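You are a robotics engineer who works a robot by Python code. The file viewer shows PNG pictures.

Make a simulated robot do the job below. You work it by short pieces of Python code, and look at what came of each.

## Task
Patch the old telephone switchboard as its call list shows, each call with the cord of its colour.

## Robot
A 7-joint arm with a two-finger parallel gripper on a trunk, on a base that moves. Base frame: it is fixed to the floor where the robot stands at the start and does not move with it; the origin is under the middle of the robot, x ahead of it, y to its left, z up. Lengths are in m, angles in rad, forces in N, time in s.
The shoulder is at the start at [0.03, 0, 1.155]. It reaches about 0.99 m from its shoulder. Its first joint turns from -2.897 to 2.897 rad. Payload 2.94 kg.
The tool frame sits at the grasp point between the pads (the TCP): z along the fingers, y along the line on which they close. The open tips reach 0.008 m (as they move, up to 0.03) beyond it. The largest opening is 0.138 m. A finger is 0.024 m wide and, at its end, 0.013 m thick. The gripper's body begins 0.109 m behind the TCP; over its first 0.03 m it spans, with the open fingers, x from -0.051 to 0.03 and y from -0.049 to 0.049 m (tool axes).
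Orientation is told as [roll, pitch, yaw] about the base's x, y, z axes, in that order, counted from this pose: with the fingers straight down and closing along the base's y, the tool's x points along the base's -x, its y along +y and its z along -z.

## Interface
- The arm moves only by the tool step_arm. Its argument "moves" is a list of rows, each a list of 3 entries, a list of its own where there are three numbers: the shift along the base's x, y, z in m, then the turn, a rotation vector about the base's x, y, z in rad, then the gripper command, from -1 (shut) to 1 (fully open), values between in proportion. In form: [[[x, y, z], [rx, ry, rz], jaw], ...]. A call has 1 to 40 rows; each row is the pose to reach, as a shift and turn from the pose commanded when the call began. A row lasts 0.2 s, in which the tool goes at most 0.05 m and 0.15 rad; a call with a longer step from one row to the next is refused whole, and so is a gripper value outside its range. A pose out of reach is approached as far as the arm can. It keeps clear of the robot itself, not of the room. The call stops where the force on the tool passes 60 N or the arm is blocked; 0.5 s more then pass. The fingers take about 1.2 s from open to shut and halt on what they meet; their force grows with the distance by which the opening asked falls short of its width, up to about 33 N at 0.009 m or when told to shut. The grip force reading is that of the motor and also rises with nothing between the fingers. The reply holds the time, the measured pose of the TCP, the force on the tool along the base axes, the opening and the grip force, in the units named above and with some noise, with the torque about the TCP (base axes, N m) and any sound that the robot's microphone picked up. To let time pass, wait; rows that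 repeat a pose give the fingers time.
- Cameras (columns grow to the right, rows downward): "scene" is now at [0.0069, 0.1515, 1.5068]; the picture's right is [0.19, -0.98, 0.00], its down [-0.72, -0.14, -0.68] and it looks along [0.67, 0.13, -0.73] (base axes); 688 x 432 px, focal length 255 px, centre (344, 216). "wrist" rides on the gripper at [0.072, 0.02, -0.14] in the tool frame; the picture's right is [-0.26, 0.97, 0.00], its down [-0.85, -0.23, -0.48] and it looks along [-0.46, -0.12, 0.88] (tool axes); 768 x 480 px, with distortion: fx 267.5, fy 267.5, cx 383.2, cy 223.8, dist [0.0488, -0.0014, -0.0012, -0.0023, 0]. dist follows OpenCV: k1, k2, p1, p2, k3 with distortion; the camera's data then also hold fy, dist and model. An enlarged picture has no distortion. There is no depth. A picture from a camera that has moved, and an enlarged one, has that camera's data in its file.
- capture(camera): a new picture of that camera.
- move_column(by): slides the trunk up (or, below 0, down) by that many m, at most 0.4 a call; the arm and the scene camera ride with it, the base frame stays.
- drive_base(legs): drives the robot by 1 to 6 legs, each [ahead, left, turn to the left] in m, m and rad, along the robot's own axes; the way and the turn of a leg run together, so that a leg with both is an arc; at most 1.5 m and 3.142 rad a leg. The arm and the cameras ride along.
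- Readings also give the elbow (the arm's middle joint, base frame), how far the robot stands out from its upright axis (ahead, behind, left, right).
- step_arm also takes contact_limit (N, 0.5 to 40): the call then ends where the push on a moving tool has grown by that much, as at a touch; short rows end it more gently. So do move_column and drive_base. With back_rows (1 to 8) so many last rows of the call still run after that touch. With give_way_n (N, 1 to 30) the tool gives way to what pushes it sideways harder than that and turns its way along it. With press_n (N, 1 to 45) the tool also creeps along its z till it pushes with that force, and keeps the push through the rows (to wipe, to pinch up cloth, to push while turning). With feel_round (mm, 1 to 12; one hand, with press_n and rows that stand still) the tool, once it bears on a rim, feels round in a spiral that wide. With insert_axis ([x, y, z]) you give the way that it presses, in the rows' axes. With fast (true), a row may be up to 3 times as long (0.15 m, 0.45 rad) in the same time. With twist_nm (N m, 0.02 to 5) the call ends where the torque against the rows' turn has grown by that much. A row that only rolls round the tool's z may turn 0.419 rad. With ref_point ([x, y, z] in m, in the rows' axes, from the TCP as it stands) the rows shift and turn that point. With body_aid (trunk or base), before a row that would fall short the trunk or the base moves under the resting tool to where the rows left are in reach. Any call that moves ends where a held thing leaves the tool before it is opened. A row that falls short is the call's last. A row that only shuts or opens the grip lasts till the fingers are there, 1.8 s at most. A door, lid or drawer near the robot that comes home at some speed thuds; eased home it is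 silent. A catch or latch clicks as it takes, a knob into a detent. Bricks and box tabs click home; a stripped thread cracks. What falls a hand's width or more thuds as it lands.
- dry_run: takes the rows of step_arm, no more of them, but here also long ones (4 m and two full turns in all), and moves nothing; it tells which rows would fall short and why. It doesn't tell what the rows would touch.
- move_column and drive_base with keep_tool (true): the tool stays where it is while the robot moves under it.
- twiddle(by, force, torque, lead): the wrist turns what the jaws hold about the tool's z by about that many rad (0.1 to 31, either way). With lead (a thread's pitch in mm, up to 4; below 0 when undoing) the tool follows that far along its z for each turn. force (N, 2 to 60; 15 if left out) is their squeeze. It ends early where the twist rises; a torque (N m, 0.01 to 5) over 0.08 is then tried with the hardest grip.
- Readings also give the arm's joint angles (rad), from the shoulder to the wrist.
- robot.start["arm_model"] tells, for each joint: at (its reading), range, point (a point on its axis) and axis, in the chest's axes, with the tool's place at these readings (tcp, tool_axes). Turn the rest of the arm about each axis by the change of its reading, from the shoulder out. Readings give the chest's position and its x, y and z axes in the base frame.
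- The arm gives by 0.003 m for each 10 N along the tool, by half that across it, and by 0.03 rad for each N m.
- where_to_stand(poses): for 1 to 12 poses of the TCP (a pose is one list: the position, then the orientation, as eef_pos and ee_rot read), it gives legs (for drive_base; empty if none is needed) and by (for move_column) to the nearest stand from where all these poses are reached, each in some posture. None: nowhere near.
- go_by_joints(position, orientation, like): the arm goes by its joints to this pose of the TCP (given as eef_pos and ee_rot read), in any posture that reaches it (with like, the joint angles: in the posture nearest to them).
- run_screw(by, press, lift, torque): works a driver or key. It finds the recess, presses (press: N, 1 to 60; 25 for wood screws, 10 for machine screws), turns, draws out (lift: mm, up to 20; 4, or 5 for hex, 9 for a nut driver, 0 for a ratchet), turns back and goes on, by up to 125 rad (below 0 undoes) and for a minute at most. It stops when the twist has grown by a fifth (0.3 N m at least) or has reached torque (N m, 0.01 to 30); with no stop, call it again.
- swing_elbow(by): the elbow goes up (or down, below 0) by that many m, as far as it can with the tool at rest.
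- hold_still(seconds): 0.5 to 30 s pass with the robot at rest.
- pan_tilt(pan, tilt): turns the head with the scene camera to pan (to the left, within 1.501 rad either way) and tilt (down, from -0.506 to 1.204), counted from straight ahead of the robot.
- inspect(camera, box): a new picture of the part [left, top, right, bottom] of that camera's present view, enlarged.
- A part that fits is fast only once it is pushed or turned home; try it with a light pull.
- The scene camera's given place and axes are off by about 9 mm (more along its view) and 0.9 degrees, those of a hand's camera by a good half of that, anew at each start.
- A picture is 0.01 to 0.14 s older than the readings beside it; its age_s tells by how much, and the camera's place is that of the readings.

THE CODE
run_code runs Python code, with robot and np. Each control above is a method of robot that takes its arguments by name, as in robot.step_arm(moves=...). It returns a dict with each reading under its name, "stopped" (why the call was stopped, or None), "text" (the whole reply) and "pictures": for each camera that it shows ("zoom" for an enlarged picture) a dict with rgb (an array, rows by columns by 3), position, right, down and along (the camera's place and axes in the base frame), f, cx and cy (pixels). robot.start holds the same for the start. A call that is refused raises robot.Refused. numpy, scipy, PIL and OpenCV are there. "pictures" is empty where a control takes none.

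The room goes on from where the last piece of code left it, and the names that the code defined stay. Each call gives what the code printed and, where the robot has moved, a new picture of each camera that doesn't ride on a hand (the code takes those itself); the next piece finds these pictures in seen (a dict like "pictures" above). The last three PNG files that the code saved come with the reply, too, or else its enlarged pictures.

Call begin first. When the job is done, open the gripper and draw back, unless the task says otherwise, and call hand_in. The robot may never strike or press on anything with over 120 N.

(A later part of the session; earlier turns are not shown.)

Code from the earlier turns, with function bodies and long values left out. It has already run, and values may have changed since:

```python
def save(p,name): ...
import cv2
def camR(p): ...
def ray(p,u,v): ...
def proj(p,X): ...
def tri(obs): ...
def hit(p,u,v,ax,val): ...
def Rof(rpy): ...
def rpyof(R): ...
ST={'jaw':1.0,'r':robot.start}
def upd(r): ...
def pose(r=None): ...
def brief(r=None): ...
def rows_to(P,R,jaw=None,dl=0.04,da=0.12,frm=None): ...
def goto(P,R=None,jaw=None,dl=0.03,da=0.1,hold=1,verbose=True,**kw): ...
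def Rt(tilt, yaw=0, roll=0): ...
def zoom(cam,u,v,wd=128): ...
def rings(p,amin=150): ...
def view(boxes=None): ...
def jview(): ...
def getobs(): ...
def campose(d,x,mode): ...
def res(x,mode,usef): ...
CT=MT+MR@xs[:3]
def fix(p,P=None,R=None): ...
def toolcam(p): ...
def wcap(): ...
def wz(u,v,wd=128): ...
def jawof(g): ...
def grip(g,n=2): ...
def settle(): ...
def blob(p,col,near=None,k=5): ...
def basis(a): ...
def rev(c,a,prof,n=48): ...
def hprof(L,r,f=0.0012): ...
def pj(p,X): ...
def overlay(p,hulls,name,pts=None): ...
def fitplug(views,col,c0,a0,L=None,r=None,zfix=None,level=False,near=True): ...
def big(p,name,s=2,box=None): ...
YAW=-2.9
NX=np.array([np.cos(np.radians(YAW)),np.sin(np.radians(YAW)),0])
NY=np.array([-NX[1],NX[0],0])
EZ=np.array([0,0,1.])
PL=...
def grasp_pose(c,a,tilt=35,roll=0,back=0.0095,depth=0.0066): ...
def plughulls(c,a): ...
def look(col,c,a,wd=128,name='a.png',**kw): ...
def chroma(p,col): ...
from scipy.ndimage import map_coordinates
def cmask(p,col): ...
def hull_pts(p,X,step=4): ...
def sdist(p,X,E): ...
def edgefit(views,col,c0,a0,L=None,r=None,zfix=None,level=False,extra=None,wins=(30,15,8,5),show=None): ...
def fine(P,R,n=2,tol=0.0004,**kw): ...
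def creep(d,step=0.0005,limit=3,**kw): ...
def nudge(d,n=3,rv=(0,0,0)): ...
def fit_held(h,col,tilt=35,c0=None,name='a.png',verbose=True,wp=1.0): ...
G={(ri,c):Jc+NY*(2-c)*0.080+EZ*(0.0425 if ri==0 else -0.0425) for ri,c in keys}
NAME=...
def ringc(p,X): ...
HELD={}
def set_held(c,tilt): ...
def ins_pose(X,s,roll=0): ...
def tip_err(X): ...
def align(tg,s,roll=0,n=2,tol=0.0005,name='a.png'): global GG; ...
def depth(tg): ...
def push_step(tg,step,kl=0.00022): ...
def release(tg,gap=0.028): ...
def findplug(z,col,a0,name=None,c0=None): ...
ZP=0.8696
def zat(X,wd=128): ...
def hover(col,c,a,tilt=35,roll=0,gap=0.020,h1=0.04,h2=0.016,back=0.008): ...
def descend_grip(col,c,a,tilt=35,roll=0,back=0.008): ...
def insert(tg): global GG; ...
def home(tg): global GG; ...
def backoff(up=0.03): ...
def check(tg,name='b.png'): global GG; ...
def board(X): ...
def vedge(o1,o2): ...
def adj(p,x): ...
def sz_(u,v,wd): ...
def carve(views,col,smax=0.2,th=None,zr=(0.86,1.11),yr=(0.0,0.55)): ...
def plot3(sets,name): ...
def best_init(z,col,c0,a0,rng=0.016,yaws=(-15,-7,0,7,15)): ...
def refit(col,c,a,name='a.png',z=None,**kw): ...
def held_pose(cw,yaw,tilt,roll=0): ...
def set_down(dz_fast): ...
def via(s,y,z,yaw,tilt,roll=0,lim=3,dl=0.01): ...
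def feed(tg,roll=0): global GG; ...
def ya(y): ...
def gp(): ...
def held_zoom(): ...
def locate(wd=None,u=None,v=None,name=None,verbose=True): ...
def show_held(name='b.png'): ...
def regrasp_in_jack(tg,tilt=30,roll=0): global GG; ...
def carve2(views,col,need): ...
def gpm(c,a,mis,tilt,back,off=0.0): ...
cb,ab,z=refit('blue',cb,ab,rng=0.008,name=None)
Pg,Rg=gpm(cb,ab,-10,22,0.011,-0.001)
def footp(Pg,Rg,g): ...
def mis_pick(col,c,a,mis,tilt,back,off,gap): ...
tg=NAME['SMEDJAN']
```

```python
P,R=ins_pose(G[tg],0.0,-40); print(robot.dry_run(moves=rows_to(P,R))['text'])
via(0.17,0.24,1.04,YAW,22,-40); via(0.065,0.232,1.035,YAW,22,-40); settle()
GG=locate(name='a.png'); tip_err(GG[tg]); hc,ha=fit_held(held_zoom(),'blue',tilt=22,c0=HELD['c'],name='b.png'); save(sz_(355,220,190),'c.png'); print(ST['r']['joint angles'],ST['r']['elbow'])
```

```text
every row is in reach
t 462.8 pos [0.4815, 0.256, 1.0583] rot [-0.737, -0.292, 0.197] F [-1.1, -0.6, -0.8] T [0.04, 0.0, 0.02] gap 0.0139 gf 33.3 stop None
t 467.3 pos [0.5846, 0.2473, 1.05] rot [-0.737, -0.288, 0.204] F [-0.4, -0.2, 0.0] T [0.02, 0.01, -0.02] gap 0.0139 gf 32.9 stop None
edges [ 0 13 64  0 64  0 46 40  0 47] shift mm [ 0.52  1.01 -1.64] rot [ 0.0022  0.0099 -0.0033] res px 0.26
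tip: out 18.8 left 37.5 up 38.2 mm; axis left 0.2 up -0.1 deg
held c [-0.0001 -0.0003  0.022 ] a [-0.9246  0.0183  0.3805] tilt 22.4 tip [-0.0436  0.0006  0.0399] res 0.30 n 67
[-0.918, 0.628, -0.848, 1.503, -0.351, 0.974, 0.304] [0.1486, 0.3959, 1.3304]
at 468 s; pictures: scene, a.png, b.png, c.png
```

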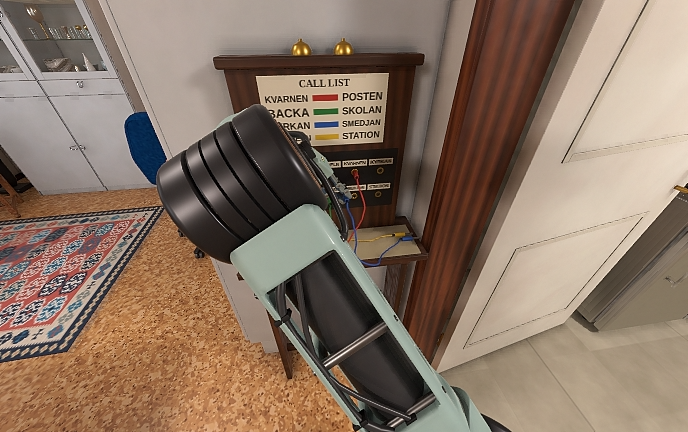

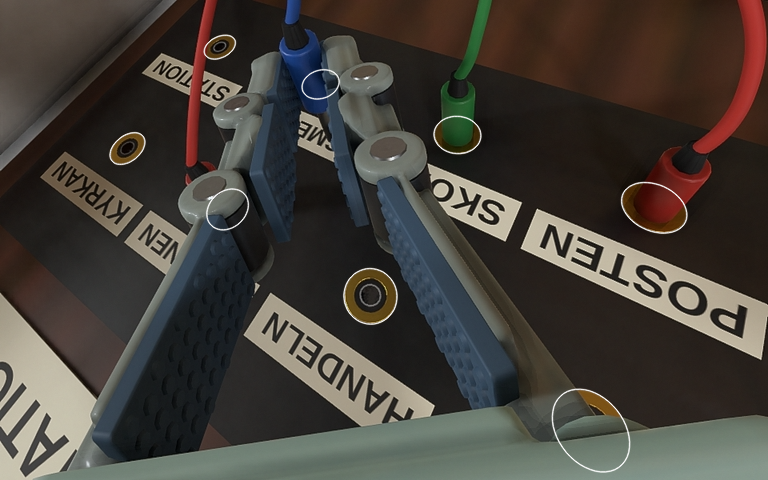

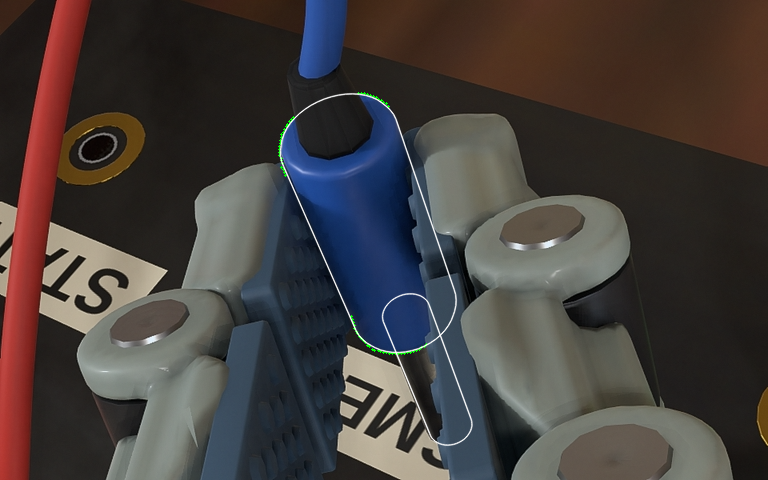

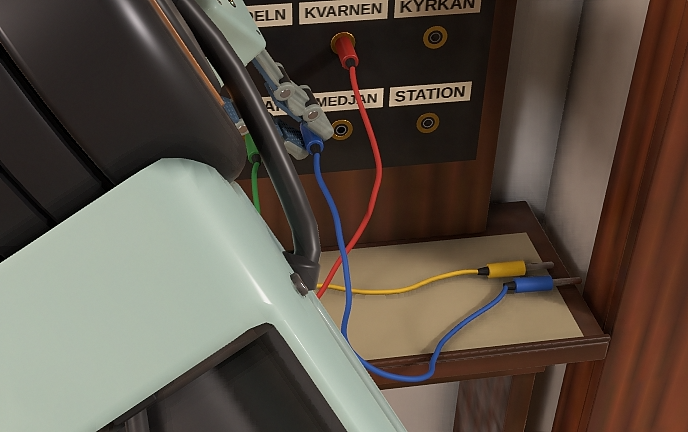

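```python
set_held([-0.0012,-0.0006,0.0246],22); HELD['tip'][1]+=0.0005
P,R=ins_pose(GG[tg],0.012,-40); r=goto(P,R,dl=0.004,contact_limit=3); r=settle(); print(r['mean force'])
GG=locate(name='a.png'); tip_err(GG[tg]); show_held('b.png'); save(sz_(365,205,130),'c.png')
```

```text
t 471.0 pos [0.59, 0.2097, 1.0144] rot [-0.735, -0.289, 0.207] F [-0.4, 0.6, -1.4] T [0.0, 0.01, 0.03] gap 0.0139 gf 32.6 stop None
[-0.09, 0.34, -0.17]
edges [ 0  0  0 19 64  0 40 46 23 18] shift mm [-1.12  2.28  0.47] rot [-0.      0.0026  0.    ] res px 0.26
tip: out 11.4 left -0.9 up -0.1 mm; axis left -0.4 up -0.0 deg
at 472 s; pictures: scene, a.png, b.png, c.png
```

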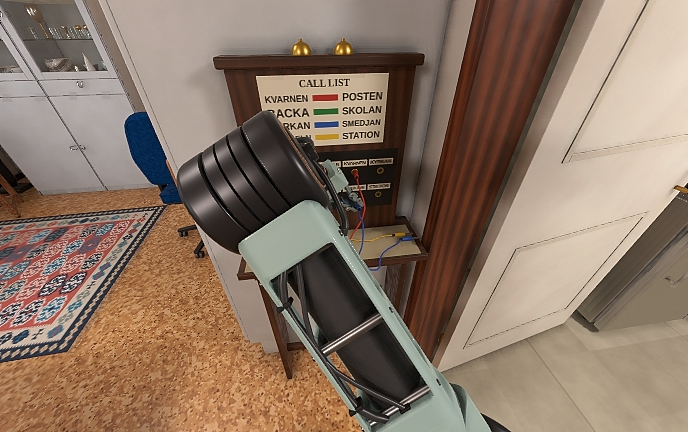

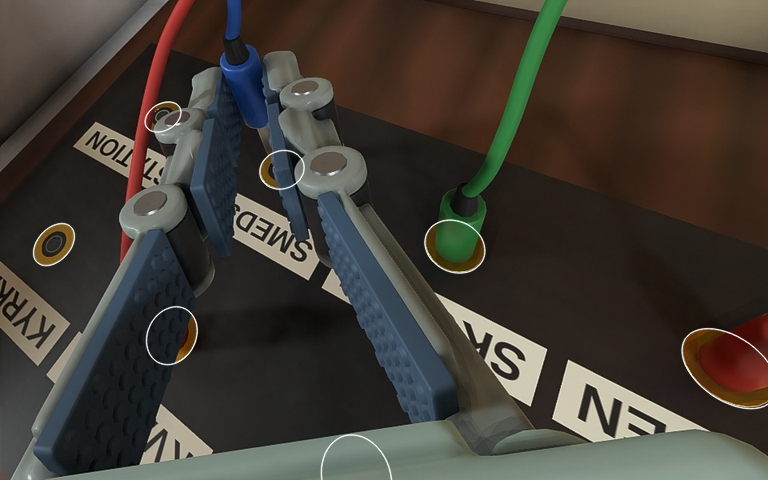

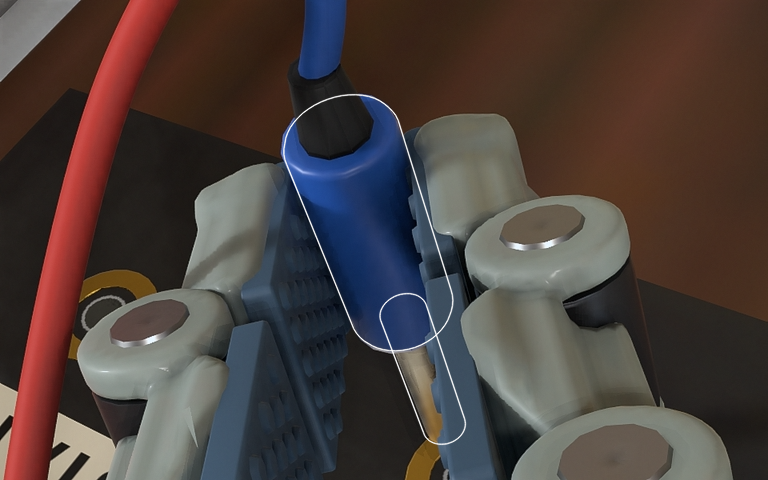

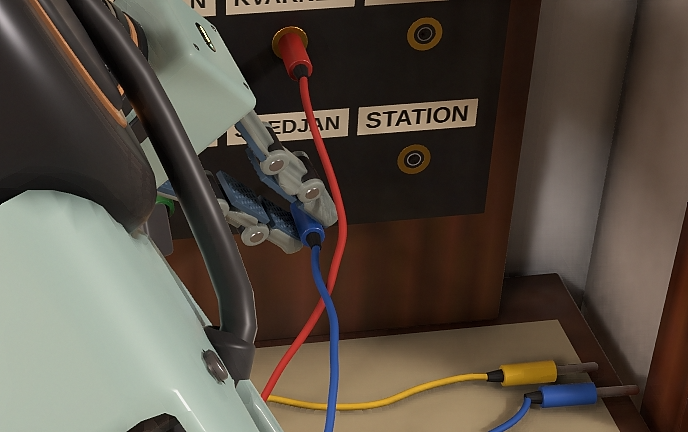

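```python
dd=feed(tg,-40)
if dd>0.004: dd=home(tg)
```

```text
edges [ 0  0  4  6 64  0 46 46 25 32] shift mm [ 1.01  0.33 -0.38] rot [ 0.0008  0.0042 -0.0037] res px 0.27
tip: out 5.8 left 0.6 up -0.2 mm; axis left 0.1 up 0.0 deg
tip: out 5.8 left 0.6 up -0.2 mm; axis left 0.1 up 0.0 deg
pos [0.6005, 0.2081, 1.0122] meanF [-0.25, 0.17, -0.6] T [0.02, -0.01, 0.0] gap 0.0139 None
edges [ 0  0  0  1 64  0 42 46 24 38] shift mm [ 1.1   0.98 -0.8 ] rot [ 0.0014  0.0046 -0.0026] res px 0.26
tip: out 2.6 left -0.7 up -0.9 mm; axis left 0.1 up 0.0 deg
pos [0.6011, 0.2087, 1.015] meanF [0.1, 0.34, -0.53] T [-0.02, 0.01, -0.02] gap 0.0139 None
edges [ 0  0 11  0 64  0 45 46 24 49] shift mm [0.87 0.13 0.24] rot [ 0.001   0.0059 -0.0043] res px 0.26
tip: out 1.7 left 0.8 up 0.8 mm; axis left 0.1 up 0.0 deg
pos [0.5994, 0.2078, 1.0132] meanF [0.39, -0.02, -0.29] T [0.01, -0.01, 0.04] gap 0.0139 None
edges [ 0  0  1  0 64  0 43 46 24 42] shift mm [-0.76  0.13 -0.53] rot [ 0.0016  0.0054 -0.0027] res px 0.25
tip: out 1.9 left -0.1 up -0.1 mm; axis left 0.1 up 0.0 deg
depth 0.2 Fax 0.1 Fleft -0.0 Fup 0.1 gap 0.0139 [-0.01, 0.0, 0.0] None []
depth 2.8 Fax 0.2 Fleft -0.0 Fup -0.5 gap 0.0139 [0.03, 0.0, -0.02] None []
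depth 4.0 Fax 2.2 Fleft 1.7 Fup -0.6 gap 0.0139 [0.02, 0.09, 0.06] None []
depth 6.4 Fax 0.2 Fleft 0.6 Fup -0.3 gap 0.0139 [-0.01, 0.04, 0.03] None []
depth 6.8 Fax -0.0 Fleft -0.3 Fup 0.9 gap 0.0139 [0.02, -0.03, -0.03] None []
depth 10.0 Fax 0.3 Fleft 0.2 Fup -0.2 gap 0.0139 [0.01, 0.0, -0.01] None []
edges [ 0  0  9  0 64  0 41 45 26 64] shift mm [ 0.7   0.81 -0.62] rot [ 0.0007  0.0067 -0.002 ] res px 0.26
tip: out -8.6 left 0.3 up -0.5 mm; axis left 0.1 up -0.0 deg
depth 10.9 Fax 1.1 Fleft 0.8 Fup -1.5 gap 0.0139 [0.01, 0.09, 0.04] None []
depth 13.0 Fax 3.0 Fleft 0.6 Fup -0.8 gap 0.0139 [0.03, 0.08, 0.02] None []
depth 15.4 Fax 2.7 Fleft -0.2 Fup -2.0 gap 0.0139 [0.01, 0.09, -0.03] None []
depth 17.5 Fax 2.1 Fleft 0.6 Fup 0.6 gap 0.0139 [-0.02, 0.01, 0.0] None []
depth 19.6 Fax 7.0 Fleft 1.9 Fup 0.3 gap 0.0139 [0.01, 0.1, -0.04] None []
depth 19.8 Fax 10.9 Fleft 1.1 Fup 0.1 gap 0.0139 [0.01, 0.26, -0.12] None []
depth 24.3 Fax 7.7 Fleft 1.0 Fup 0.8 gap 0.0139 [0.01, 0.12, -0.11] None []
depth 28.7 Fax 8.0 Fleft 0.5 Fup 1.9 gap 0.0139 [0.0, 0.07, -0.14] None []
depth 30.3 Fax 7.8 Fleft 0.8 Fup 1.4 gap 0.0139 [0.02, 0.11, -0.1] None ['heard: snap']
depth 30.4 Fax 11.7 Fleft 0.2 Fup 0.4 gap 0.0139 [0.05, 0.2, -0.18] None []
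depth 30.4 Fax 16.0 Fleft 0.7 Fup 0.0 gap 0.0139 [0.03, 0.27, -0.21] None []
edges [ 0  0 16  2 64  0 39 46  0 64] shift mm [ 0.42 -0.63 -0.46] rot [ 0.0023  0.0081 -0.0022] res px 0.25
tip: out -30.7 left -0.0 up -1.0 mm; axis left -0.6 up -0.9 deg
at 498 s; pictures: scene, a.png, b.png, c.png
```

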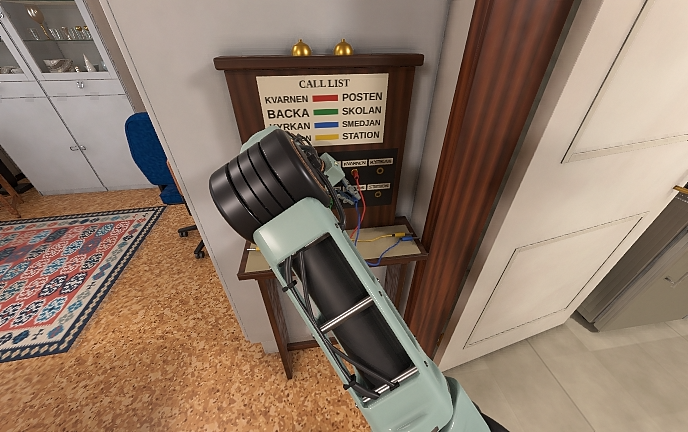

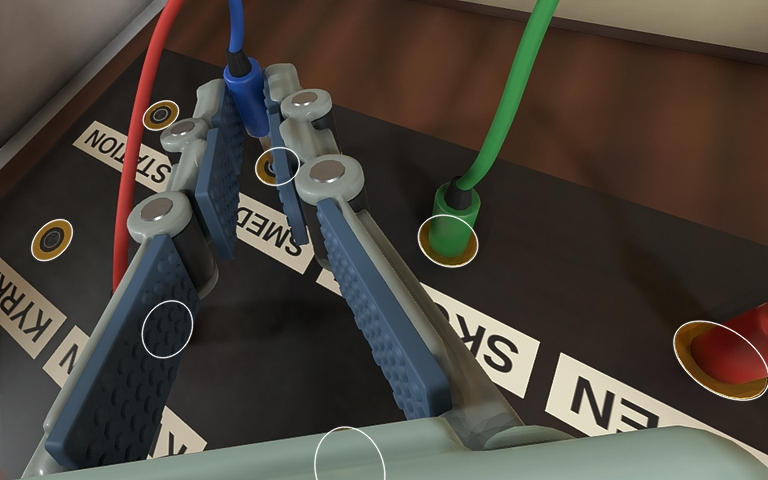

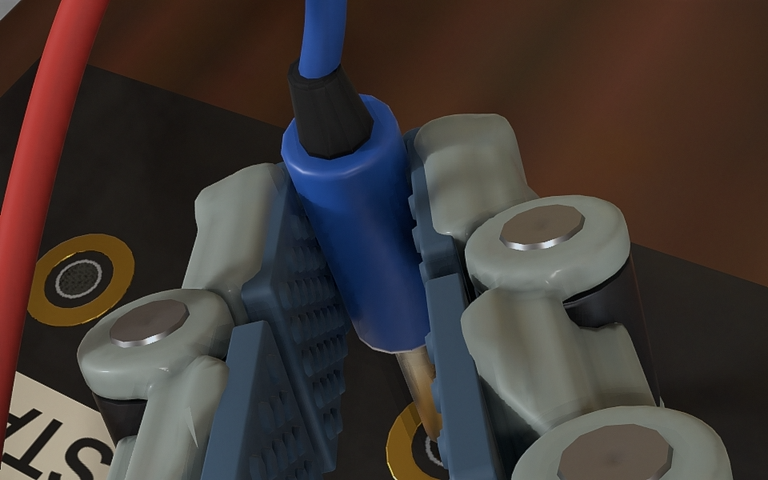

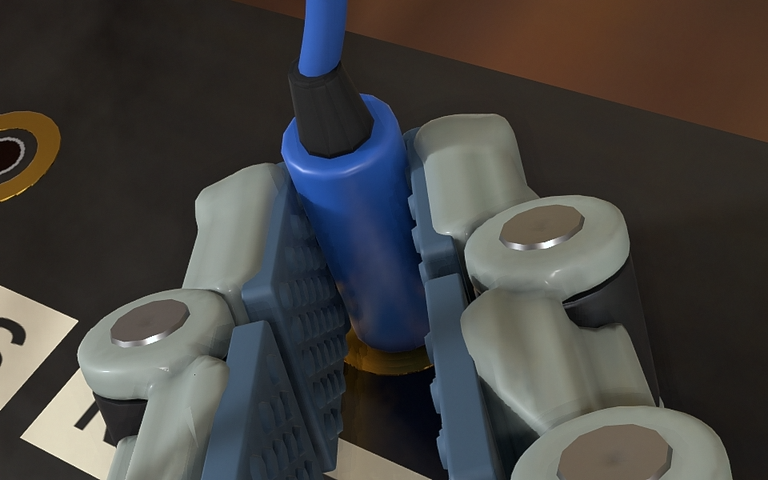

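```python
release(tg,0.022)
P,R=pose(); r=goto(P-R[:,2]*0.06,dl=0.008,contact_limit=3); r=goto(pose()[0]-NX*0.10+EZ*0.01,dl=0.015,contact_limit=3); settle()
check(tg,'b.png')
goto([0.46,0.16,1.09],Rt(15,YAW),dl=0.02); goto([0.50,0.09,1.00],Rt(5,-10),dl=0.015,contact_limit=3); settle(); save(wcap(),'a.png'); save(sz_(375,235,150),'c.png'); print(ST['r']['joint angles'],ST['r']['elbow'])
```

```text
depth 30.7 Fax 5.4 Fleft -0.4 Fup -0.3 gap 0.0139 [-0.02, 0.14, -0.1] None []
depth 30.6 Fax 0.7 Fleft -1.4 Fup -0.2 gap 0.0139 [-0.05, 0.05, -0.11] None []
t 501.6 pos [0.6329, 0.2083, 1.0137] rot [-0.737, -0.288, 0.212] F [1.0, 0.5, -0.4] T [0.0, 0.03, 0.0] gap 0.0217 gf 0.1 stop None
t 505.0 pos [0.6113, 0.2449, 1.0563] rot [-0.737, -0.288, 0.212] F [0.1, -0.1, 0.6] T [0.0, 0.02, 0.01] gap 0.0217 gf 0.0 stop None
t 509.5 pos [0.5141, 0.25, 1.0641] rot [-0.737, -0.288, 0.212] F [-0.4, -0.1, 0.4] T [0.02, 0.04, 0.01] gap 0.0217 gf 0.0 stop None
edges [ 0  0 64 44  0  0 46 42 16  0] shift mm [ 0.71  1.72 -2.14] rot [-0.0001  0.0011 -0.0016] res px 0.25
t 512.2 pos [0.4565, 0.1601, 1.0932] rot [0.002, -0.262, -0.056] F [-0.9, -0.2, 0.3] T [0.0, 0.01, 0.01] gap 0.0217 gf 0.1 stop None
t 517.7 pos [0.5022, 0.0914, 0.9995] rot [0.0, -0.09, -0.17] F [0.6, -0.7, -0.3] T [-0.01, 0.03, 0.0] gap 0.0217 gf 0.1 stop None
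[-0.351, 0.536, -0.878, 1.567, 0.468, 1.159, -0.443] [0.1895, 0.2742, 1.3546]
at 518 s; pictures: scene, b.png, a.png, c.png
```

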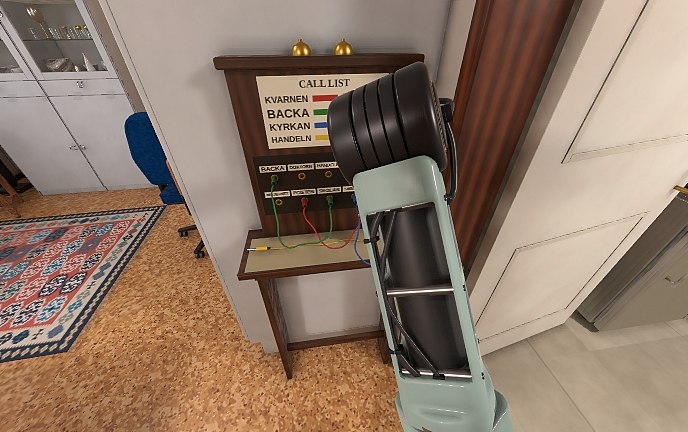

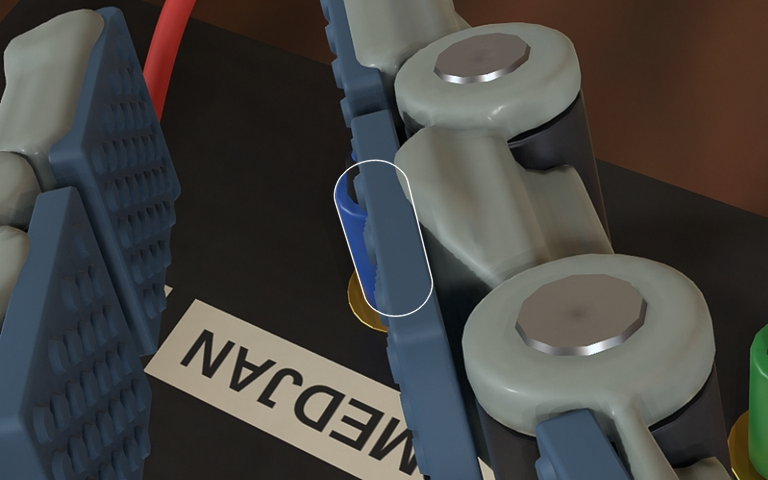

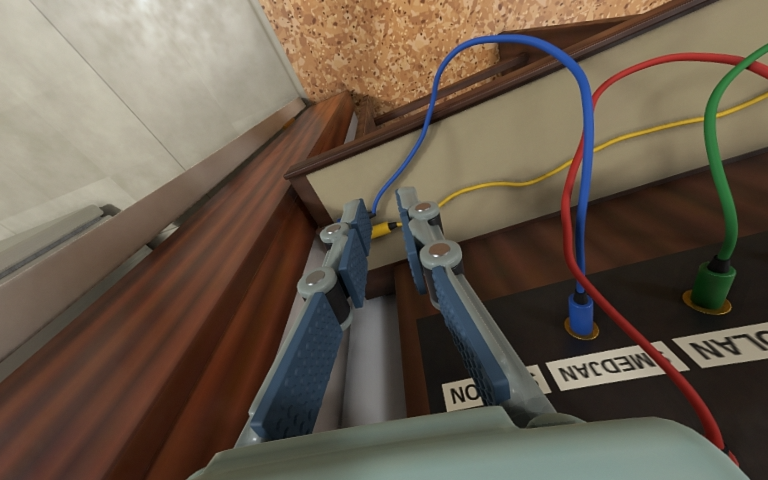

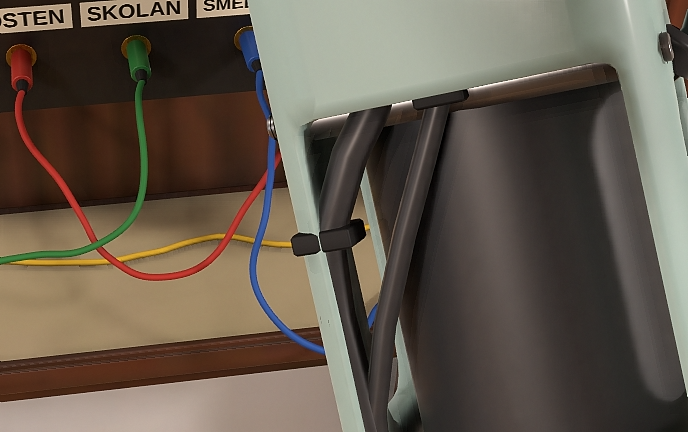

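```python
goto([0.40,0.15,1.10],Rt(10,-10),dl=0.02)
P,R=pose()
r=upd(robot.go_by_joints(position=[0.40,0.15,1.10],orientation=list(map(float,rpyof(Rt(10,-10)))),like=[0.7,0.25,0.7,1.85,-0.2,1.0,0.4])); brief(); print(r['joint angles'],r['elbow'])
grip(0.07); goto([0.51,0.075,0.99],Rt(5,-10),dl=0.015,contact_limit=3); settle(); va=wcap(); save(va,'b.png')
z=zat([0.58,0.04,ZP],200); cy,ay,_=refit('yellow',[0.587,0.045,ZP],-NY,z=z,name=None); cb,ab,_=refit('blue',[0.568,0.03,ZP],-NY,z=z,name=None)
overlay(z,plughulls(cy,ay)+plughulls(cb,ab),'a.png'); save(sz_(375,235,150),'c.png'); print(ST['r']['joint angles'],ST['r']['elbow'])
```

```text
t 520.5 pos [0.3994, 0.1481, 1.0987] rot [0.001, -0.171, -0.179] F [-0.7, -0.1, -0.3] T [0.0, -0.02, -0.02] gap 0.0217 gf 0.0 stop None
t 523.4 pos [0.4005, 0.1513, 1.1007] rot [0.001, -0.178, -0.178] F [-0.6, 0.5, 0.5] T [-0.01, -0.02, 0.01] gap 0.0217 gf 0.1 stop None
[0.218, -0.035, 0.021, 1.843, 0.005, 1.155, -0.021] [0.0124, 0.2284, 1.4154]
t 524.3 pos [0.4005, 0.1514, 1.1006] rot [0.0, -0.177, -0.176] F [0.7, 0.3, -0.2] T [-0.03, -0.02, 0.02] gap 0.0695 gf 0.0 stop None
t 532.0 pos [0.5099, 0.0731, 0.989] rot [-0.003, -0.089, -0.169] F [-0.3, -0.6, -0.5] T [0.0, 0.02, 0.01] gap 0.0695 gf 0.0 stop None
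yellow c [0.5858 0.0454 0.8696] yaw -94.4 from panel 0.0658 res 0.69
blue c [0.561  0.0293 0.8696] yaw -95.1 from panel 0.0897 res 0.49
[0.279, 0.436, -0.023, 1.541, 0.019, 1.075, -0.141] [0.1671, 0.1777, 1.3656]
at 532 s; pictures: scene, b.png, a.png, c.png
```

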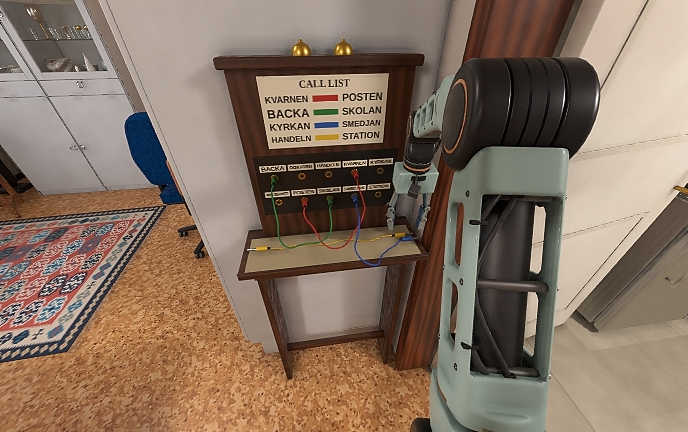

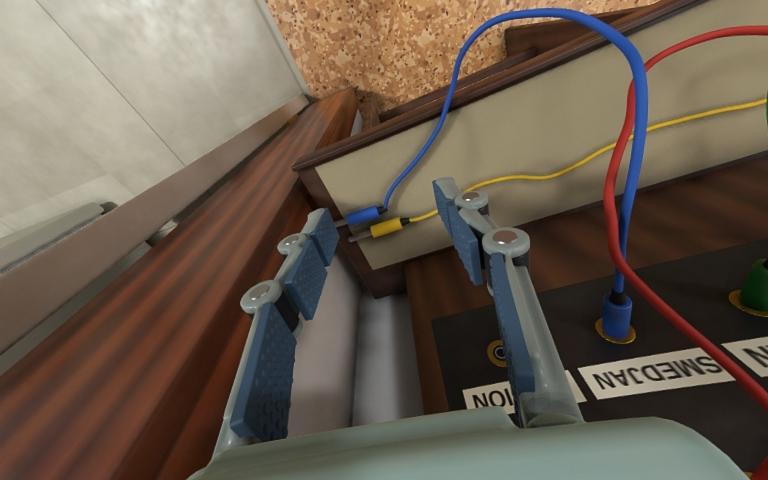

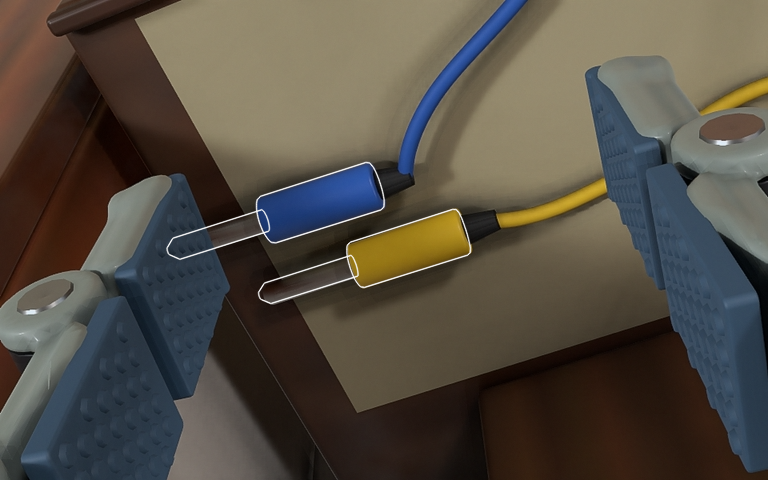

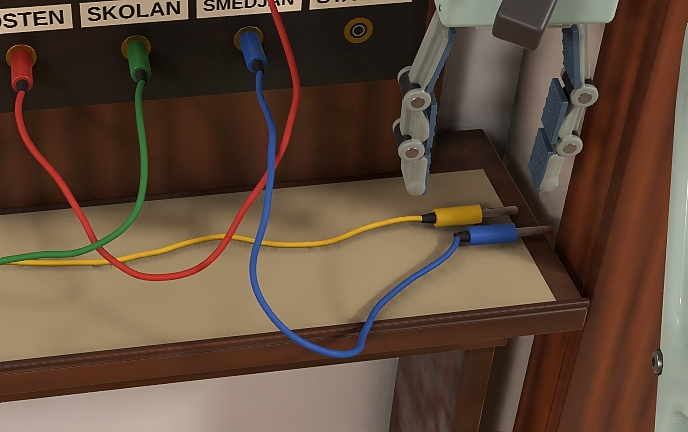

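```python
za=z; grip(0.018); goto([0.525,0.10,0.95],Rt(0,-30),dl=0.01,contact_limit=3); settle(); zb=zat([0.54,0.075,0.87],200)
def cordpt(pa,uv,pb,col,zr=(0.863,0.93)):
    ch=cv2.GaussianBlur(chroma(pb,col)*(pb['rgb'][...,2]>70 if col=='blue' else 1),(0,0),3); zs=np.arange(*zr,0.0005); X=np.array([hit(pa,*uv,2,zz) for zz in zs]); q=pj(pb,X)
    v=map_coordinates(ch,[q[:,1],q[:,0]],order=1); wv=np.clip(v-0.8*v.max(),0,None); return X[np.abs(zs-(wv@zs)/wv.sum()).argmin()],v.max()
pts=[]
for uv in [(410,150),(425,108),(455,68),(490,30),(512,3)]:
    X,v=cordpt(za,uv,zb,'blue'); pts.append(X); print(X,v)
overlay(zb,plughulls(cb,ab),'a.png',pts); save(sz_(385,235,130),'c.png')
```

```text
t 533.4 pos [0.5088, 0.074, 0.9898] rot [-0.003, -0.081, -0.17] F [-1.0, -0.4, -0.1] T [0.01, -0.01, -0.03] gap 0.0182 gf 0.5 stop None
t 535.9 pos [0.5262, 0.0991, 0.9498] rot [0.0, -0.008, -0.53] F [-0.2, -0.9, 0.3] T [0.02, 0.01, 0.02] gap 0.0182 gf 0.0 stop None
[0.5566 0.0591 0.8695] 0.37252694
[0.5469 0.0678 0.869 ] 0.38632998
[0.5394 0.0796 0.8695] 0.38256937
[0.5335 0.0917 0.8695] 0.3798161
[0.53   0.0994 0.8675] 0.38344905
at 536 s; pictures: scene, a.png, c.png
```

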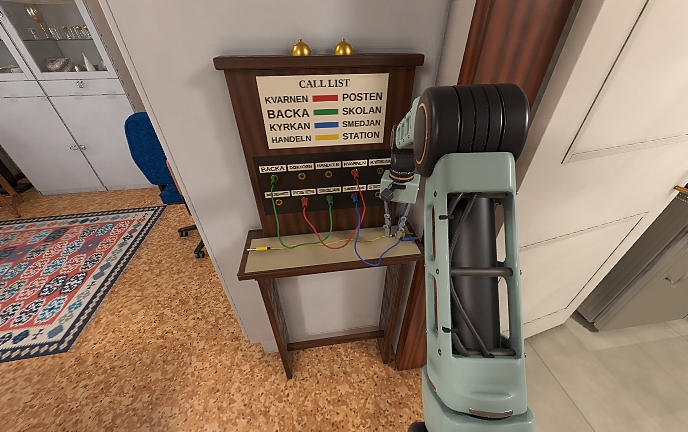

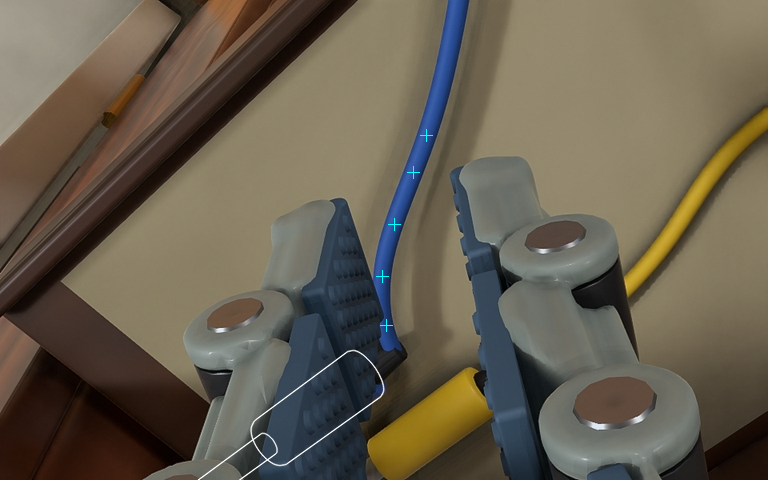

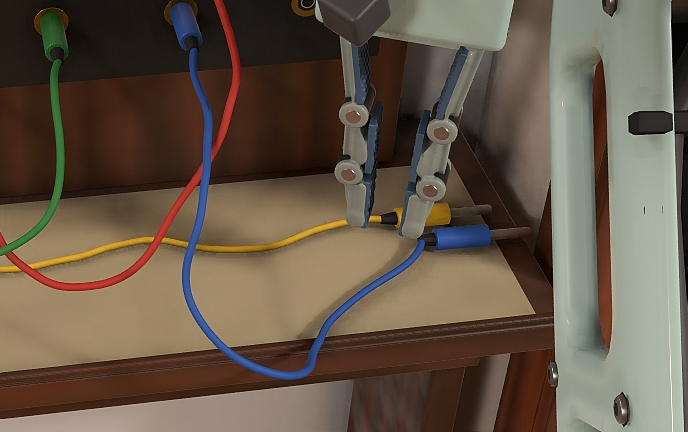

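```python
pc=pts[2]; R=Rt(0,-60)
goto([pc[0],pc[1],0.915],R,dl=0.006,da=0.05,contact_limit=3); r=creep([0,0,0.8905-pose()[0][2]],step=0.0015,limit=3); settle(); save(wz(385,215,200),'a.png')
grip(0.001,2); p=pose()[0]
r=goto(p+[-0.020,0.016,0.004],dl=0.002,contact_limit=3); settle(); save(sz_(385,235,130),'b.png')
```

```text
t 539.2 pos [0.5381, 0.0812, 0.9134] rot [0.004, 0.009, -1.043] F [-0.8, 0.1, 0.7] T [0.02, -0.02, -0.02] gap 0.0182 gf 0.1 stop None
t 542.8 pos [0.5388, 0.0802, 0.8914] rot [0.002, 0.006, -1.044] F [-0.1, 0.0, -0.1] T [0.0, 0.04, 0.01] gap 0.0182 gf 0.0 stop None
t 544.6 pos [0.5387, 0.0802, 0.8916] rot [0.002, 0.006, -1.042] F [-0.4, 0.1, 0.2] T [-0.02, -0.03, 0.0] gap 0.0031 gf 30.9 stop None
t 547.7 pos [0.5187, 0.0958, 0.8961] rot [0.004, 0.006, -1.042] F [-1.1, -0.4, -0.3] T [0.04, 0.01, 0.04] gap 0.0031 gf 32.6 stop None
at 548 s; pictures: scene, a.png, b.png
```

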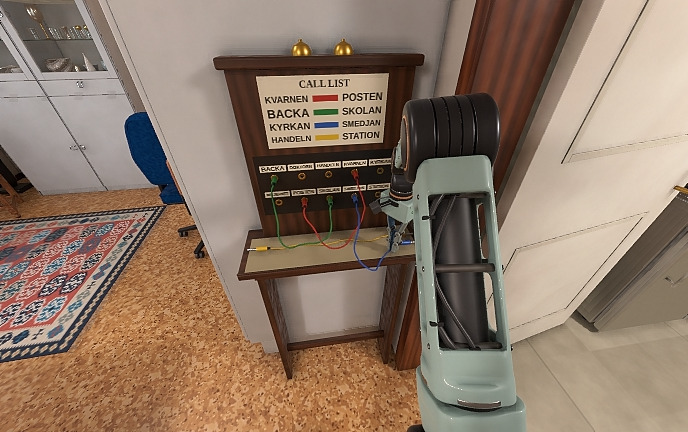

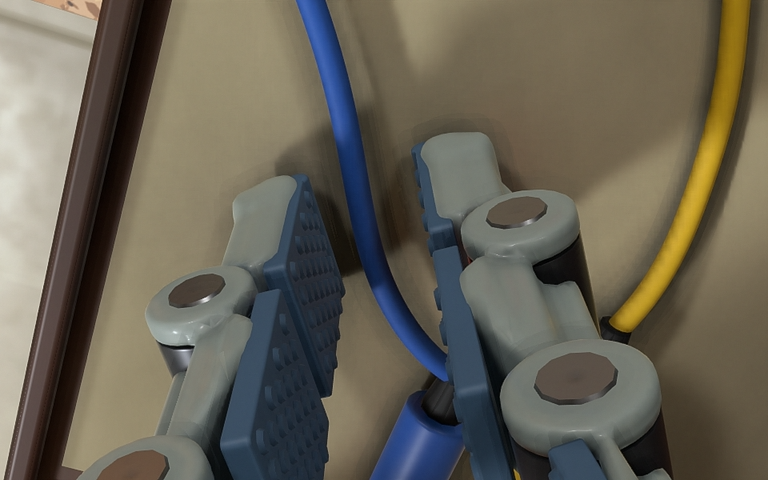

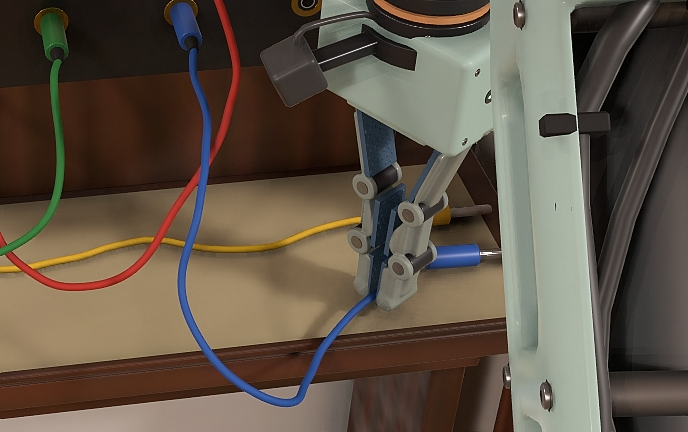

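```python
goto(pose()[0]+[0,0,-0.003],dl=0.002,contact_limit=3); grip(0.010); settle(); goto(pose()[0]+[0,0,0.04],dl=0.008)
grip(0.021); goto([0.565,0.062,0.94],Rt(12,-80),dl=0.008,contact_limit=3); settle()
z=zat([0.565,0.045,ZP],200); cy,ay,_=refit('yellow',[0.586,0.045,ZP],-NY,z=z,name=None); cb,ab,_=refit('blue',[0.545,0.045,ZP],-NY,z=z,name=None)
overlay(z,plughulls(cy,ay)+plughulls(cb,ab),'a.png'); save(sz_(375,215,150),'c.png'); save(wcap(),'b.png')
```

```text
t 549.1 pos [0.5178, 0.0954, 0.8943] rot [0.002, 0.006, -1.042] F [0.2, 0.4, 0.0] T [0.01, 0.02, 0.0] gap 0.0031 gf 31.8 stop None
t 549.9 pos [0.5178, 0.0954, 0.8943] rot [0.002, 0.006, -1.042] F [0.5, -0.6, 1.0] T [0.05, 0.01, 0.0] gap 0.01 gf 0.1 stop None
t 552.1 pos [0.5201, 0.095, 0.9333] rot [0.002, 0.006, -1.042] F [-0.6, 0.8, -0.2] T [0.0, 0.02, 0.02] gap 0.01 gf 0.1 stop None
t 552.8 pos [0.5201, 0.095, 0.9333] rot [0.002, 0.006, -1.042] F [-0.4, -0.1, 0.4] T [0.0, 0.02, 0.02] gap 0.021 gf 0.0 stop None
t 555.5 pos [0.5641, 0.0623, 0.9393] rot [0.005, -0.209, -1.397] F [0.1, -0.6, 0.0] T [-0.02, 0.01, 0.0] gap 0.021 gf 0.2 stop None
yellow c [0.5853 0.0642 0.8696] yaw -89.7 from panel 0.0673 res 1.11
blue c [0.5427 0.0377 0.8696] yaw -87.1 from panel 0.1084 res 0.98
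at 556 s; pictures: scene, a.png, c.png, b.png
```

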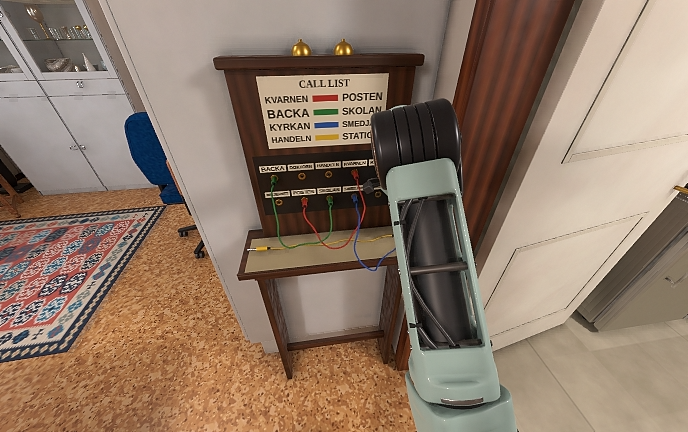

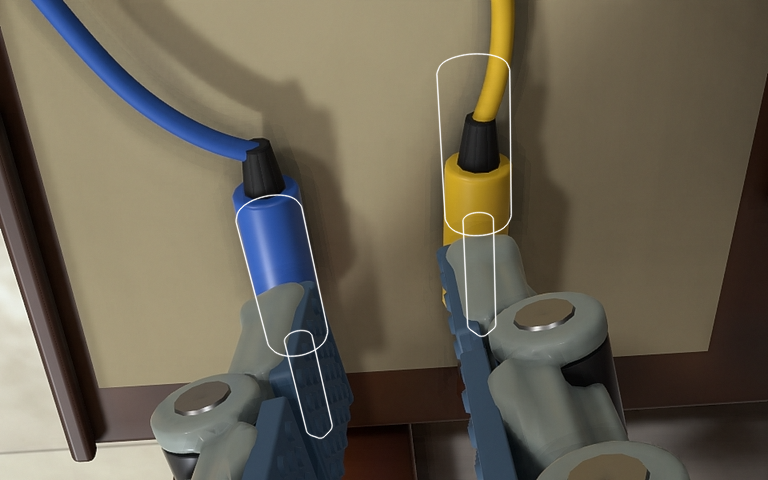

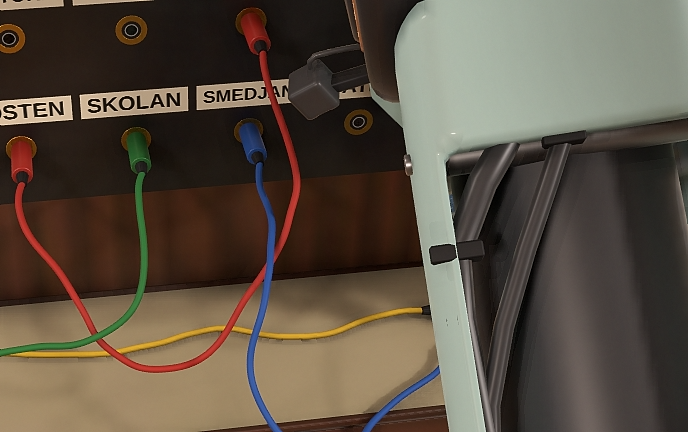

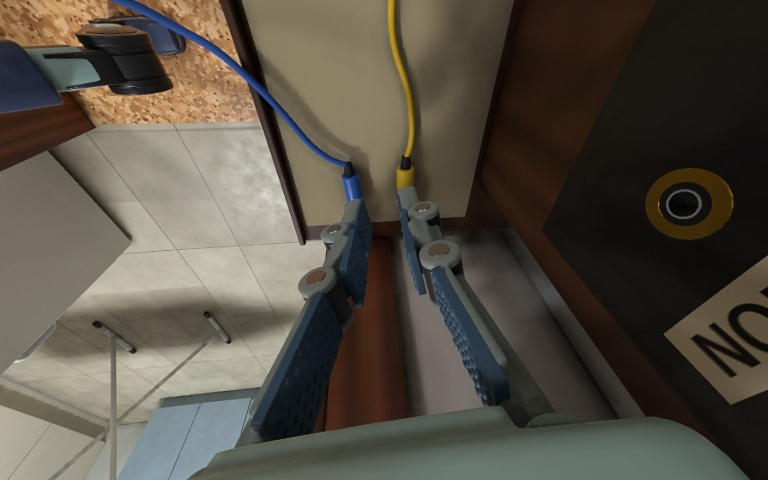

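```python
cy=np.array([0.586,0.045,ZP]); ay=ya(-93.5)
Pg,Rg=gpm(cy,ay,10,14,0.011,0); r=goto(Pg+[-0.002,0,0.03],Rg,dl=0.005,contact_limit=2.5); settle()
cy,ay,z=refit('yellow',cy,ay,rng=0.006,name='a.png')
s=sz_(370,200,115); P,R=pose(); overlay(s,[],'b.png',[P+R@CT]); save(wcap(),'c.png')
```

```text
t 557.7 pos [0.583, 0.0519, 0.9229] rot [-0.002, -0.246, -1.46] F [-0.1, 0.2, -0.1] T [-0.02, -0.02, 0.03] gap 0.021 gf 0.1 stop None
yellow c [0.5832 0.0442 0.8696] yaw -93.4 from panel 0.0683 res 0.54
at 558 s; pictures: scene, a.png, b.png, c.png
```

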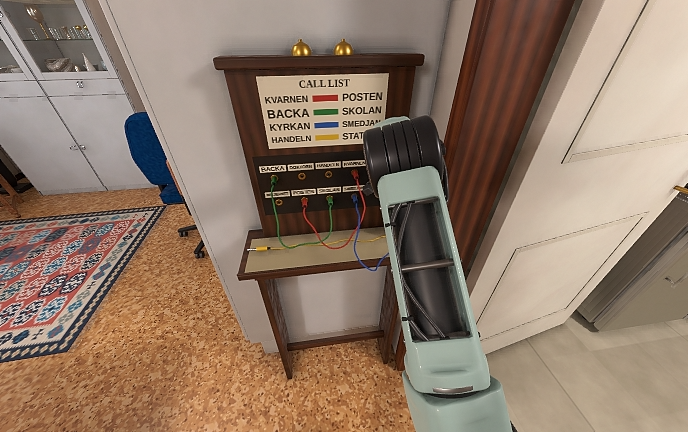

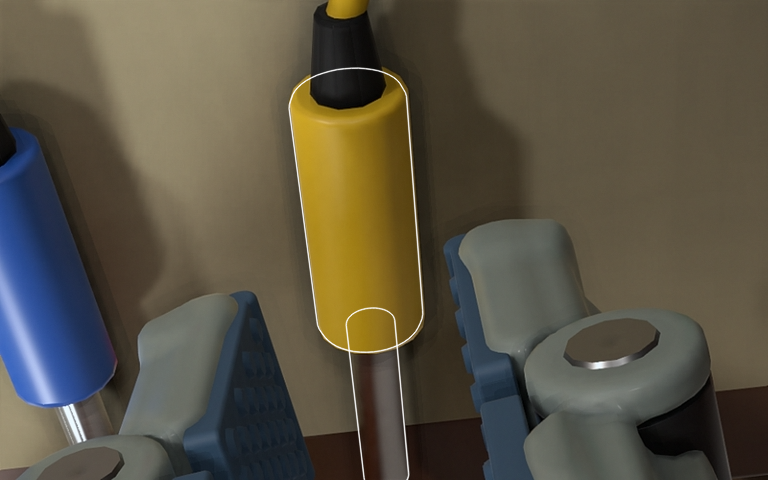

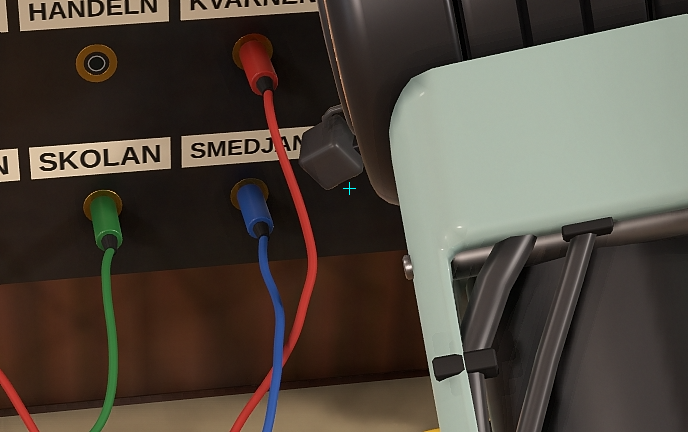

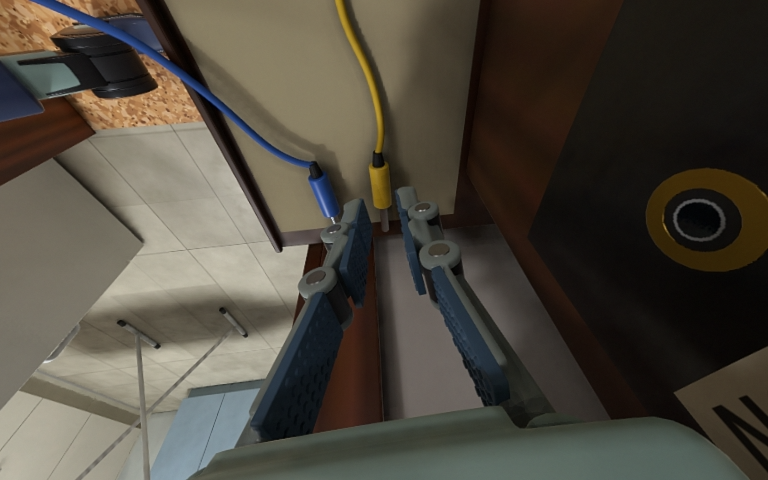

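```python
ct,(hc,ha)=mis_pick('yellow',cy,ay,10,14,0.011,0,0.021); save(sz_(370,200,115),'c.png')
```

```text
t 560.0 pos [0.582, 0.0493, 0.9032] rot [-0.002, -0.246, -1.46] F [-0.2, -0.6, 0.0] T [-0.02, 0.0, 0.0] gap 0.021 gf 0.1 stop None
yellow c [0.5835 0.0452 0.8696] yaw -93.6 from panel 0.0681 res 0.37
t 562.8 pos [0.5835, 0.0526, 0.8939] rot [-0.002, -0.246, -1.46] F [0.2, -0.7, 0.6] T [-0.06, -0.03, 0.0] gap 0.021 gf 0.1 stop None
t 566.3 pos [0.5837, 0.0514, 0.8914] rot [-0.002, -0.246, -1.46] F [-0.1, 0.4, 0.2] T [0.04, -0.02, 0.01] gap 0.021 gf 0.1 stop stopped in row 15: the force on the tool changed by as much as was asked; the commanded pose now lies on the row's line, as far along as the tool got
[0.9374 0.774  0.8514] [0.11, 0.05, 0.58]
pos [0.5837, 0.0513, 0.8914] meanF [-0.12, -0.18, 0.17] T [0.03, -0.02, 0.0] gap 0.021 None
t 568.8 pos [0.5838, 0.0514, 0.8913] rot [-0.002, -0.246, -1.453] F [0.5, 0.3, -0.5] T [0.02, 0.0, 0.01] gap 0.0157 gf 0.0 stop None
t 570.0 pos [0.5838, 0.0514, 0.8912] rot [-0.002, -0.246, -1.453] F [0.2, -0.2, 0.5] T [0.01, -0.02, 0.02] gap 0.014 gf 32.6 stop None
[-0.16, 0.09, -0.36]
prior [-0.0007 -0.001   0.0225]
held c [-0.0014 -0.001   0.0248] a [-0.9807  0.0131  0.1951] tilt 11.3 tip [-0.0475 -0.0004  0.034 ] res 0.51 n 122
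at 571 s; pictures: scene, a.png, b.png, c.png
```

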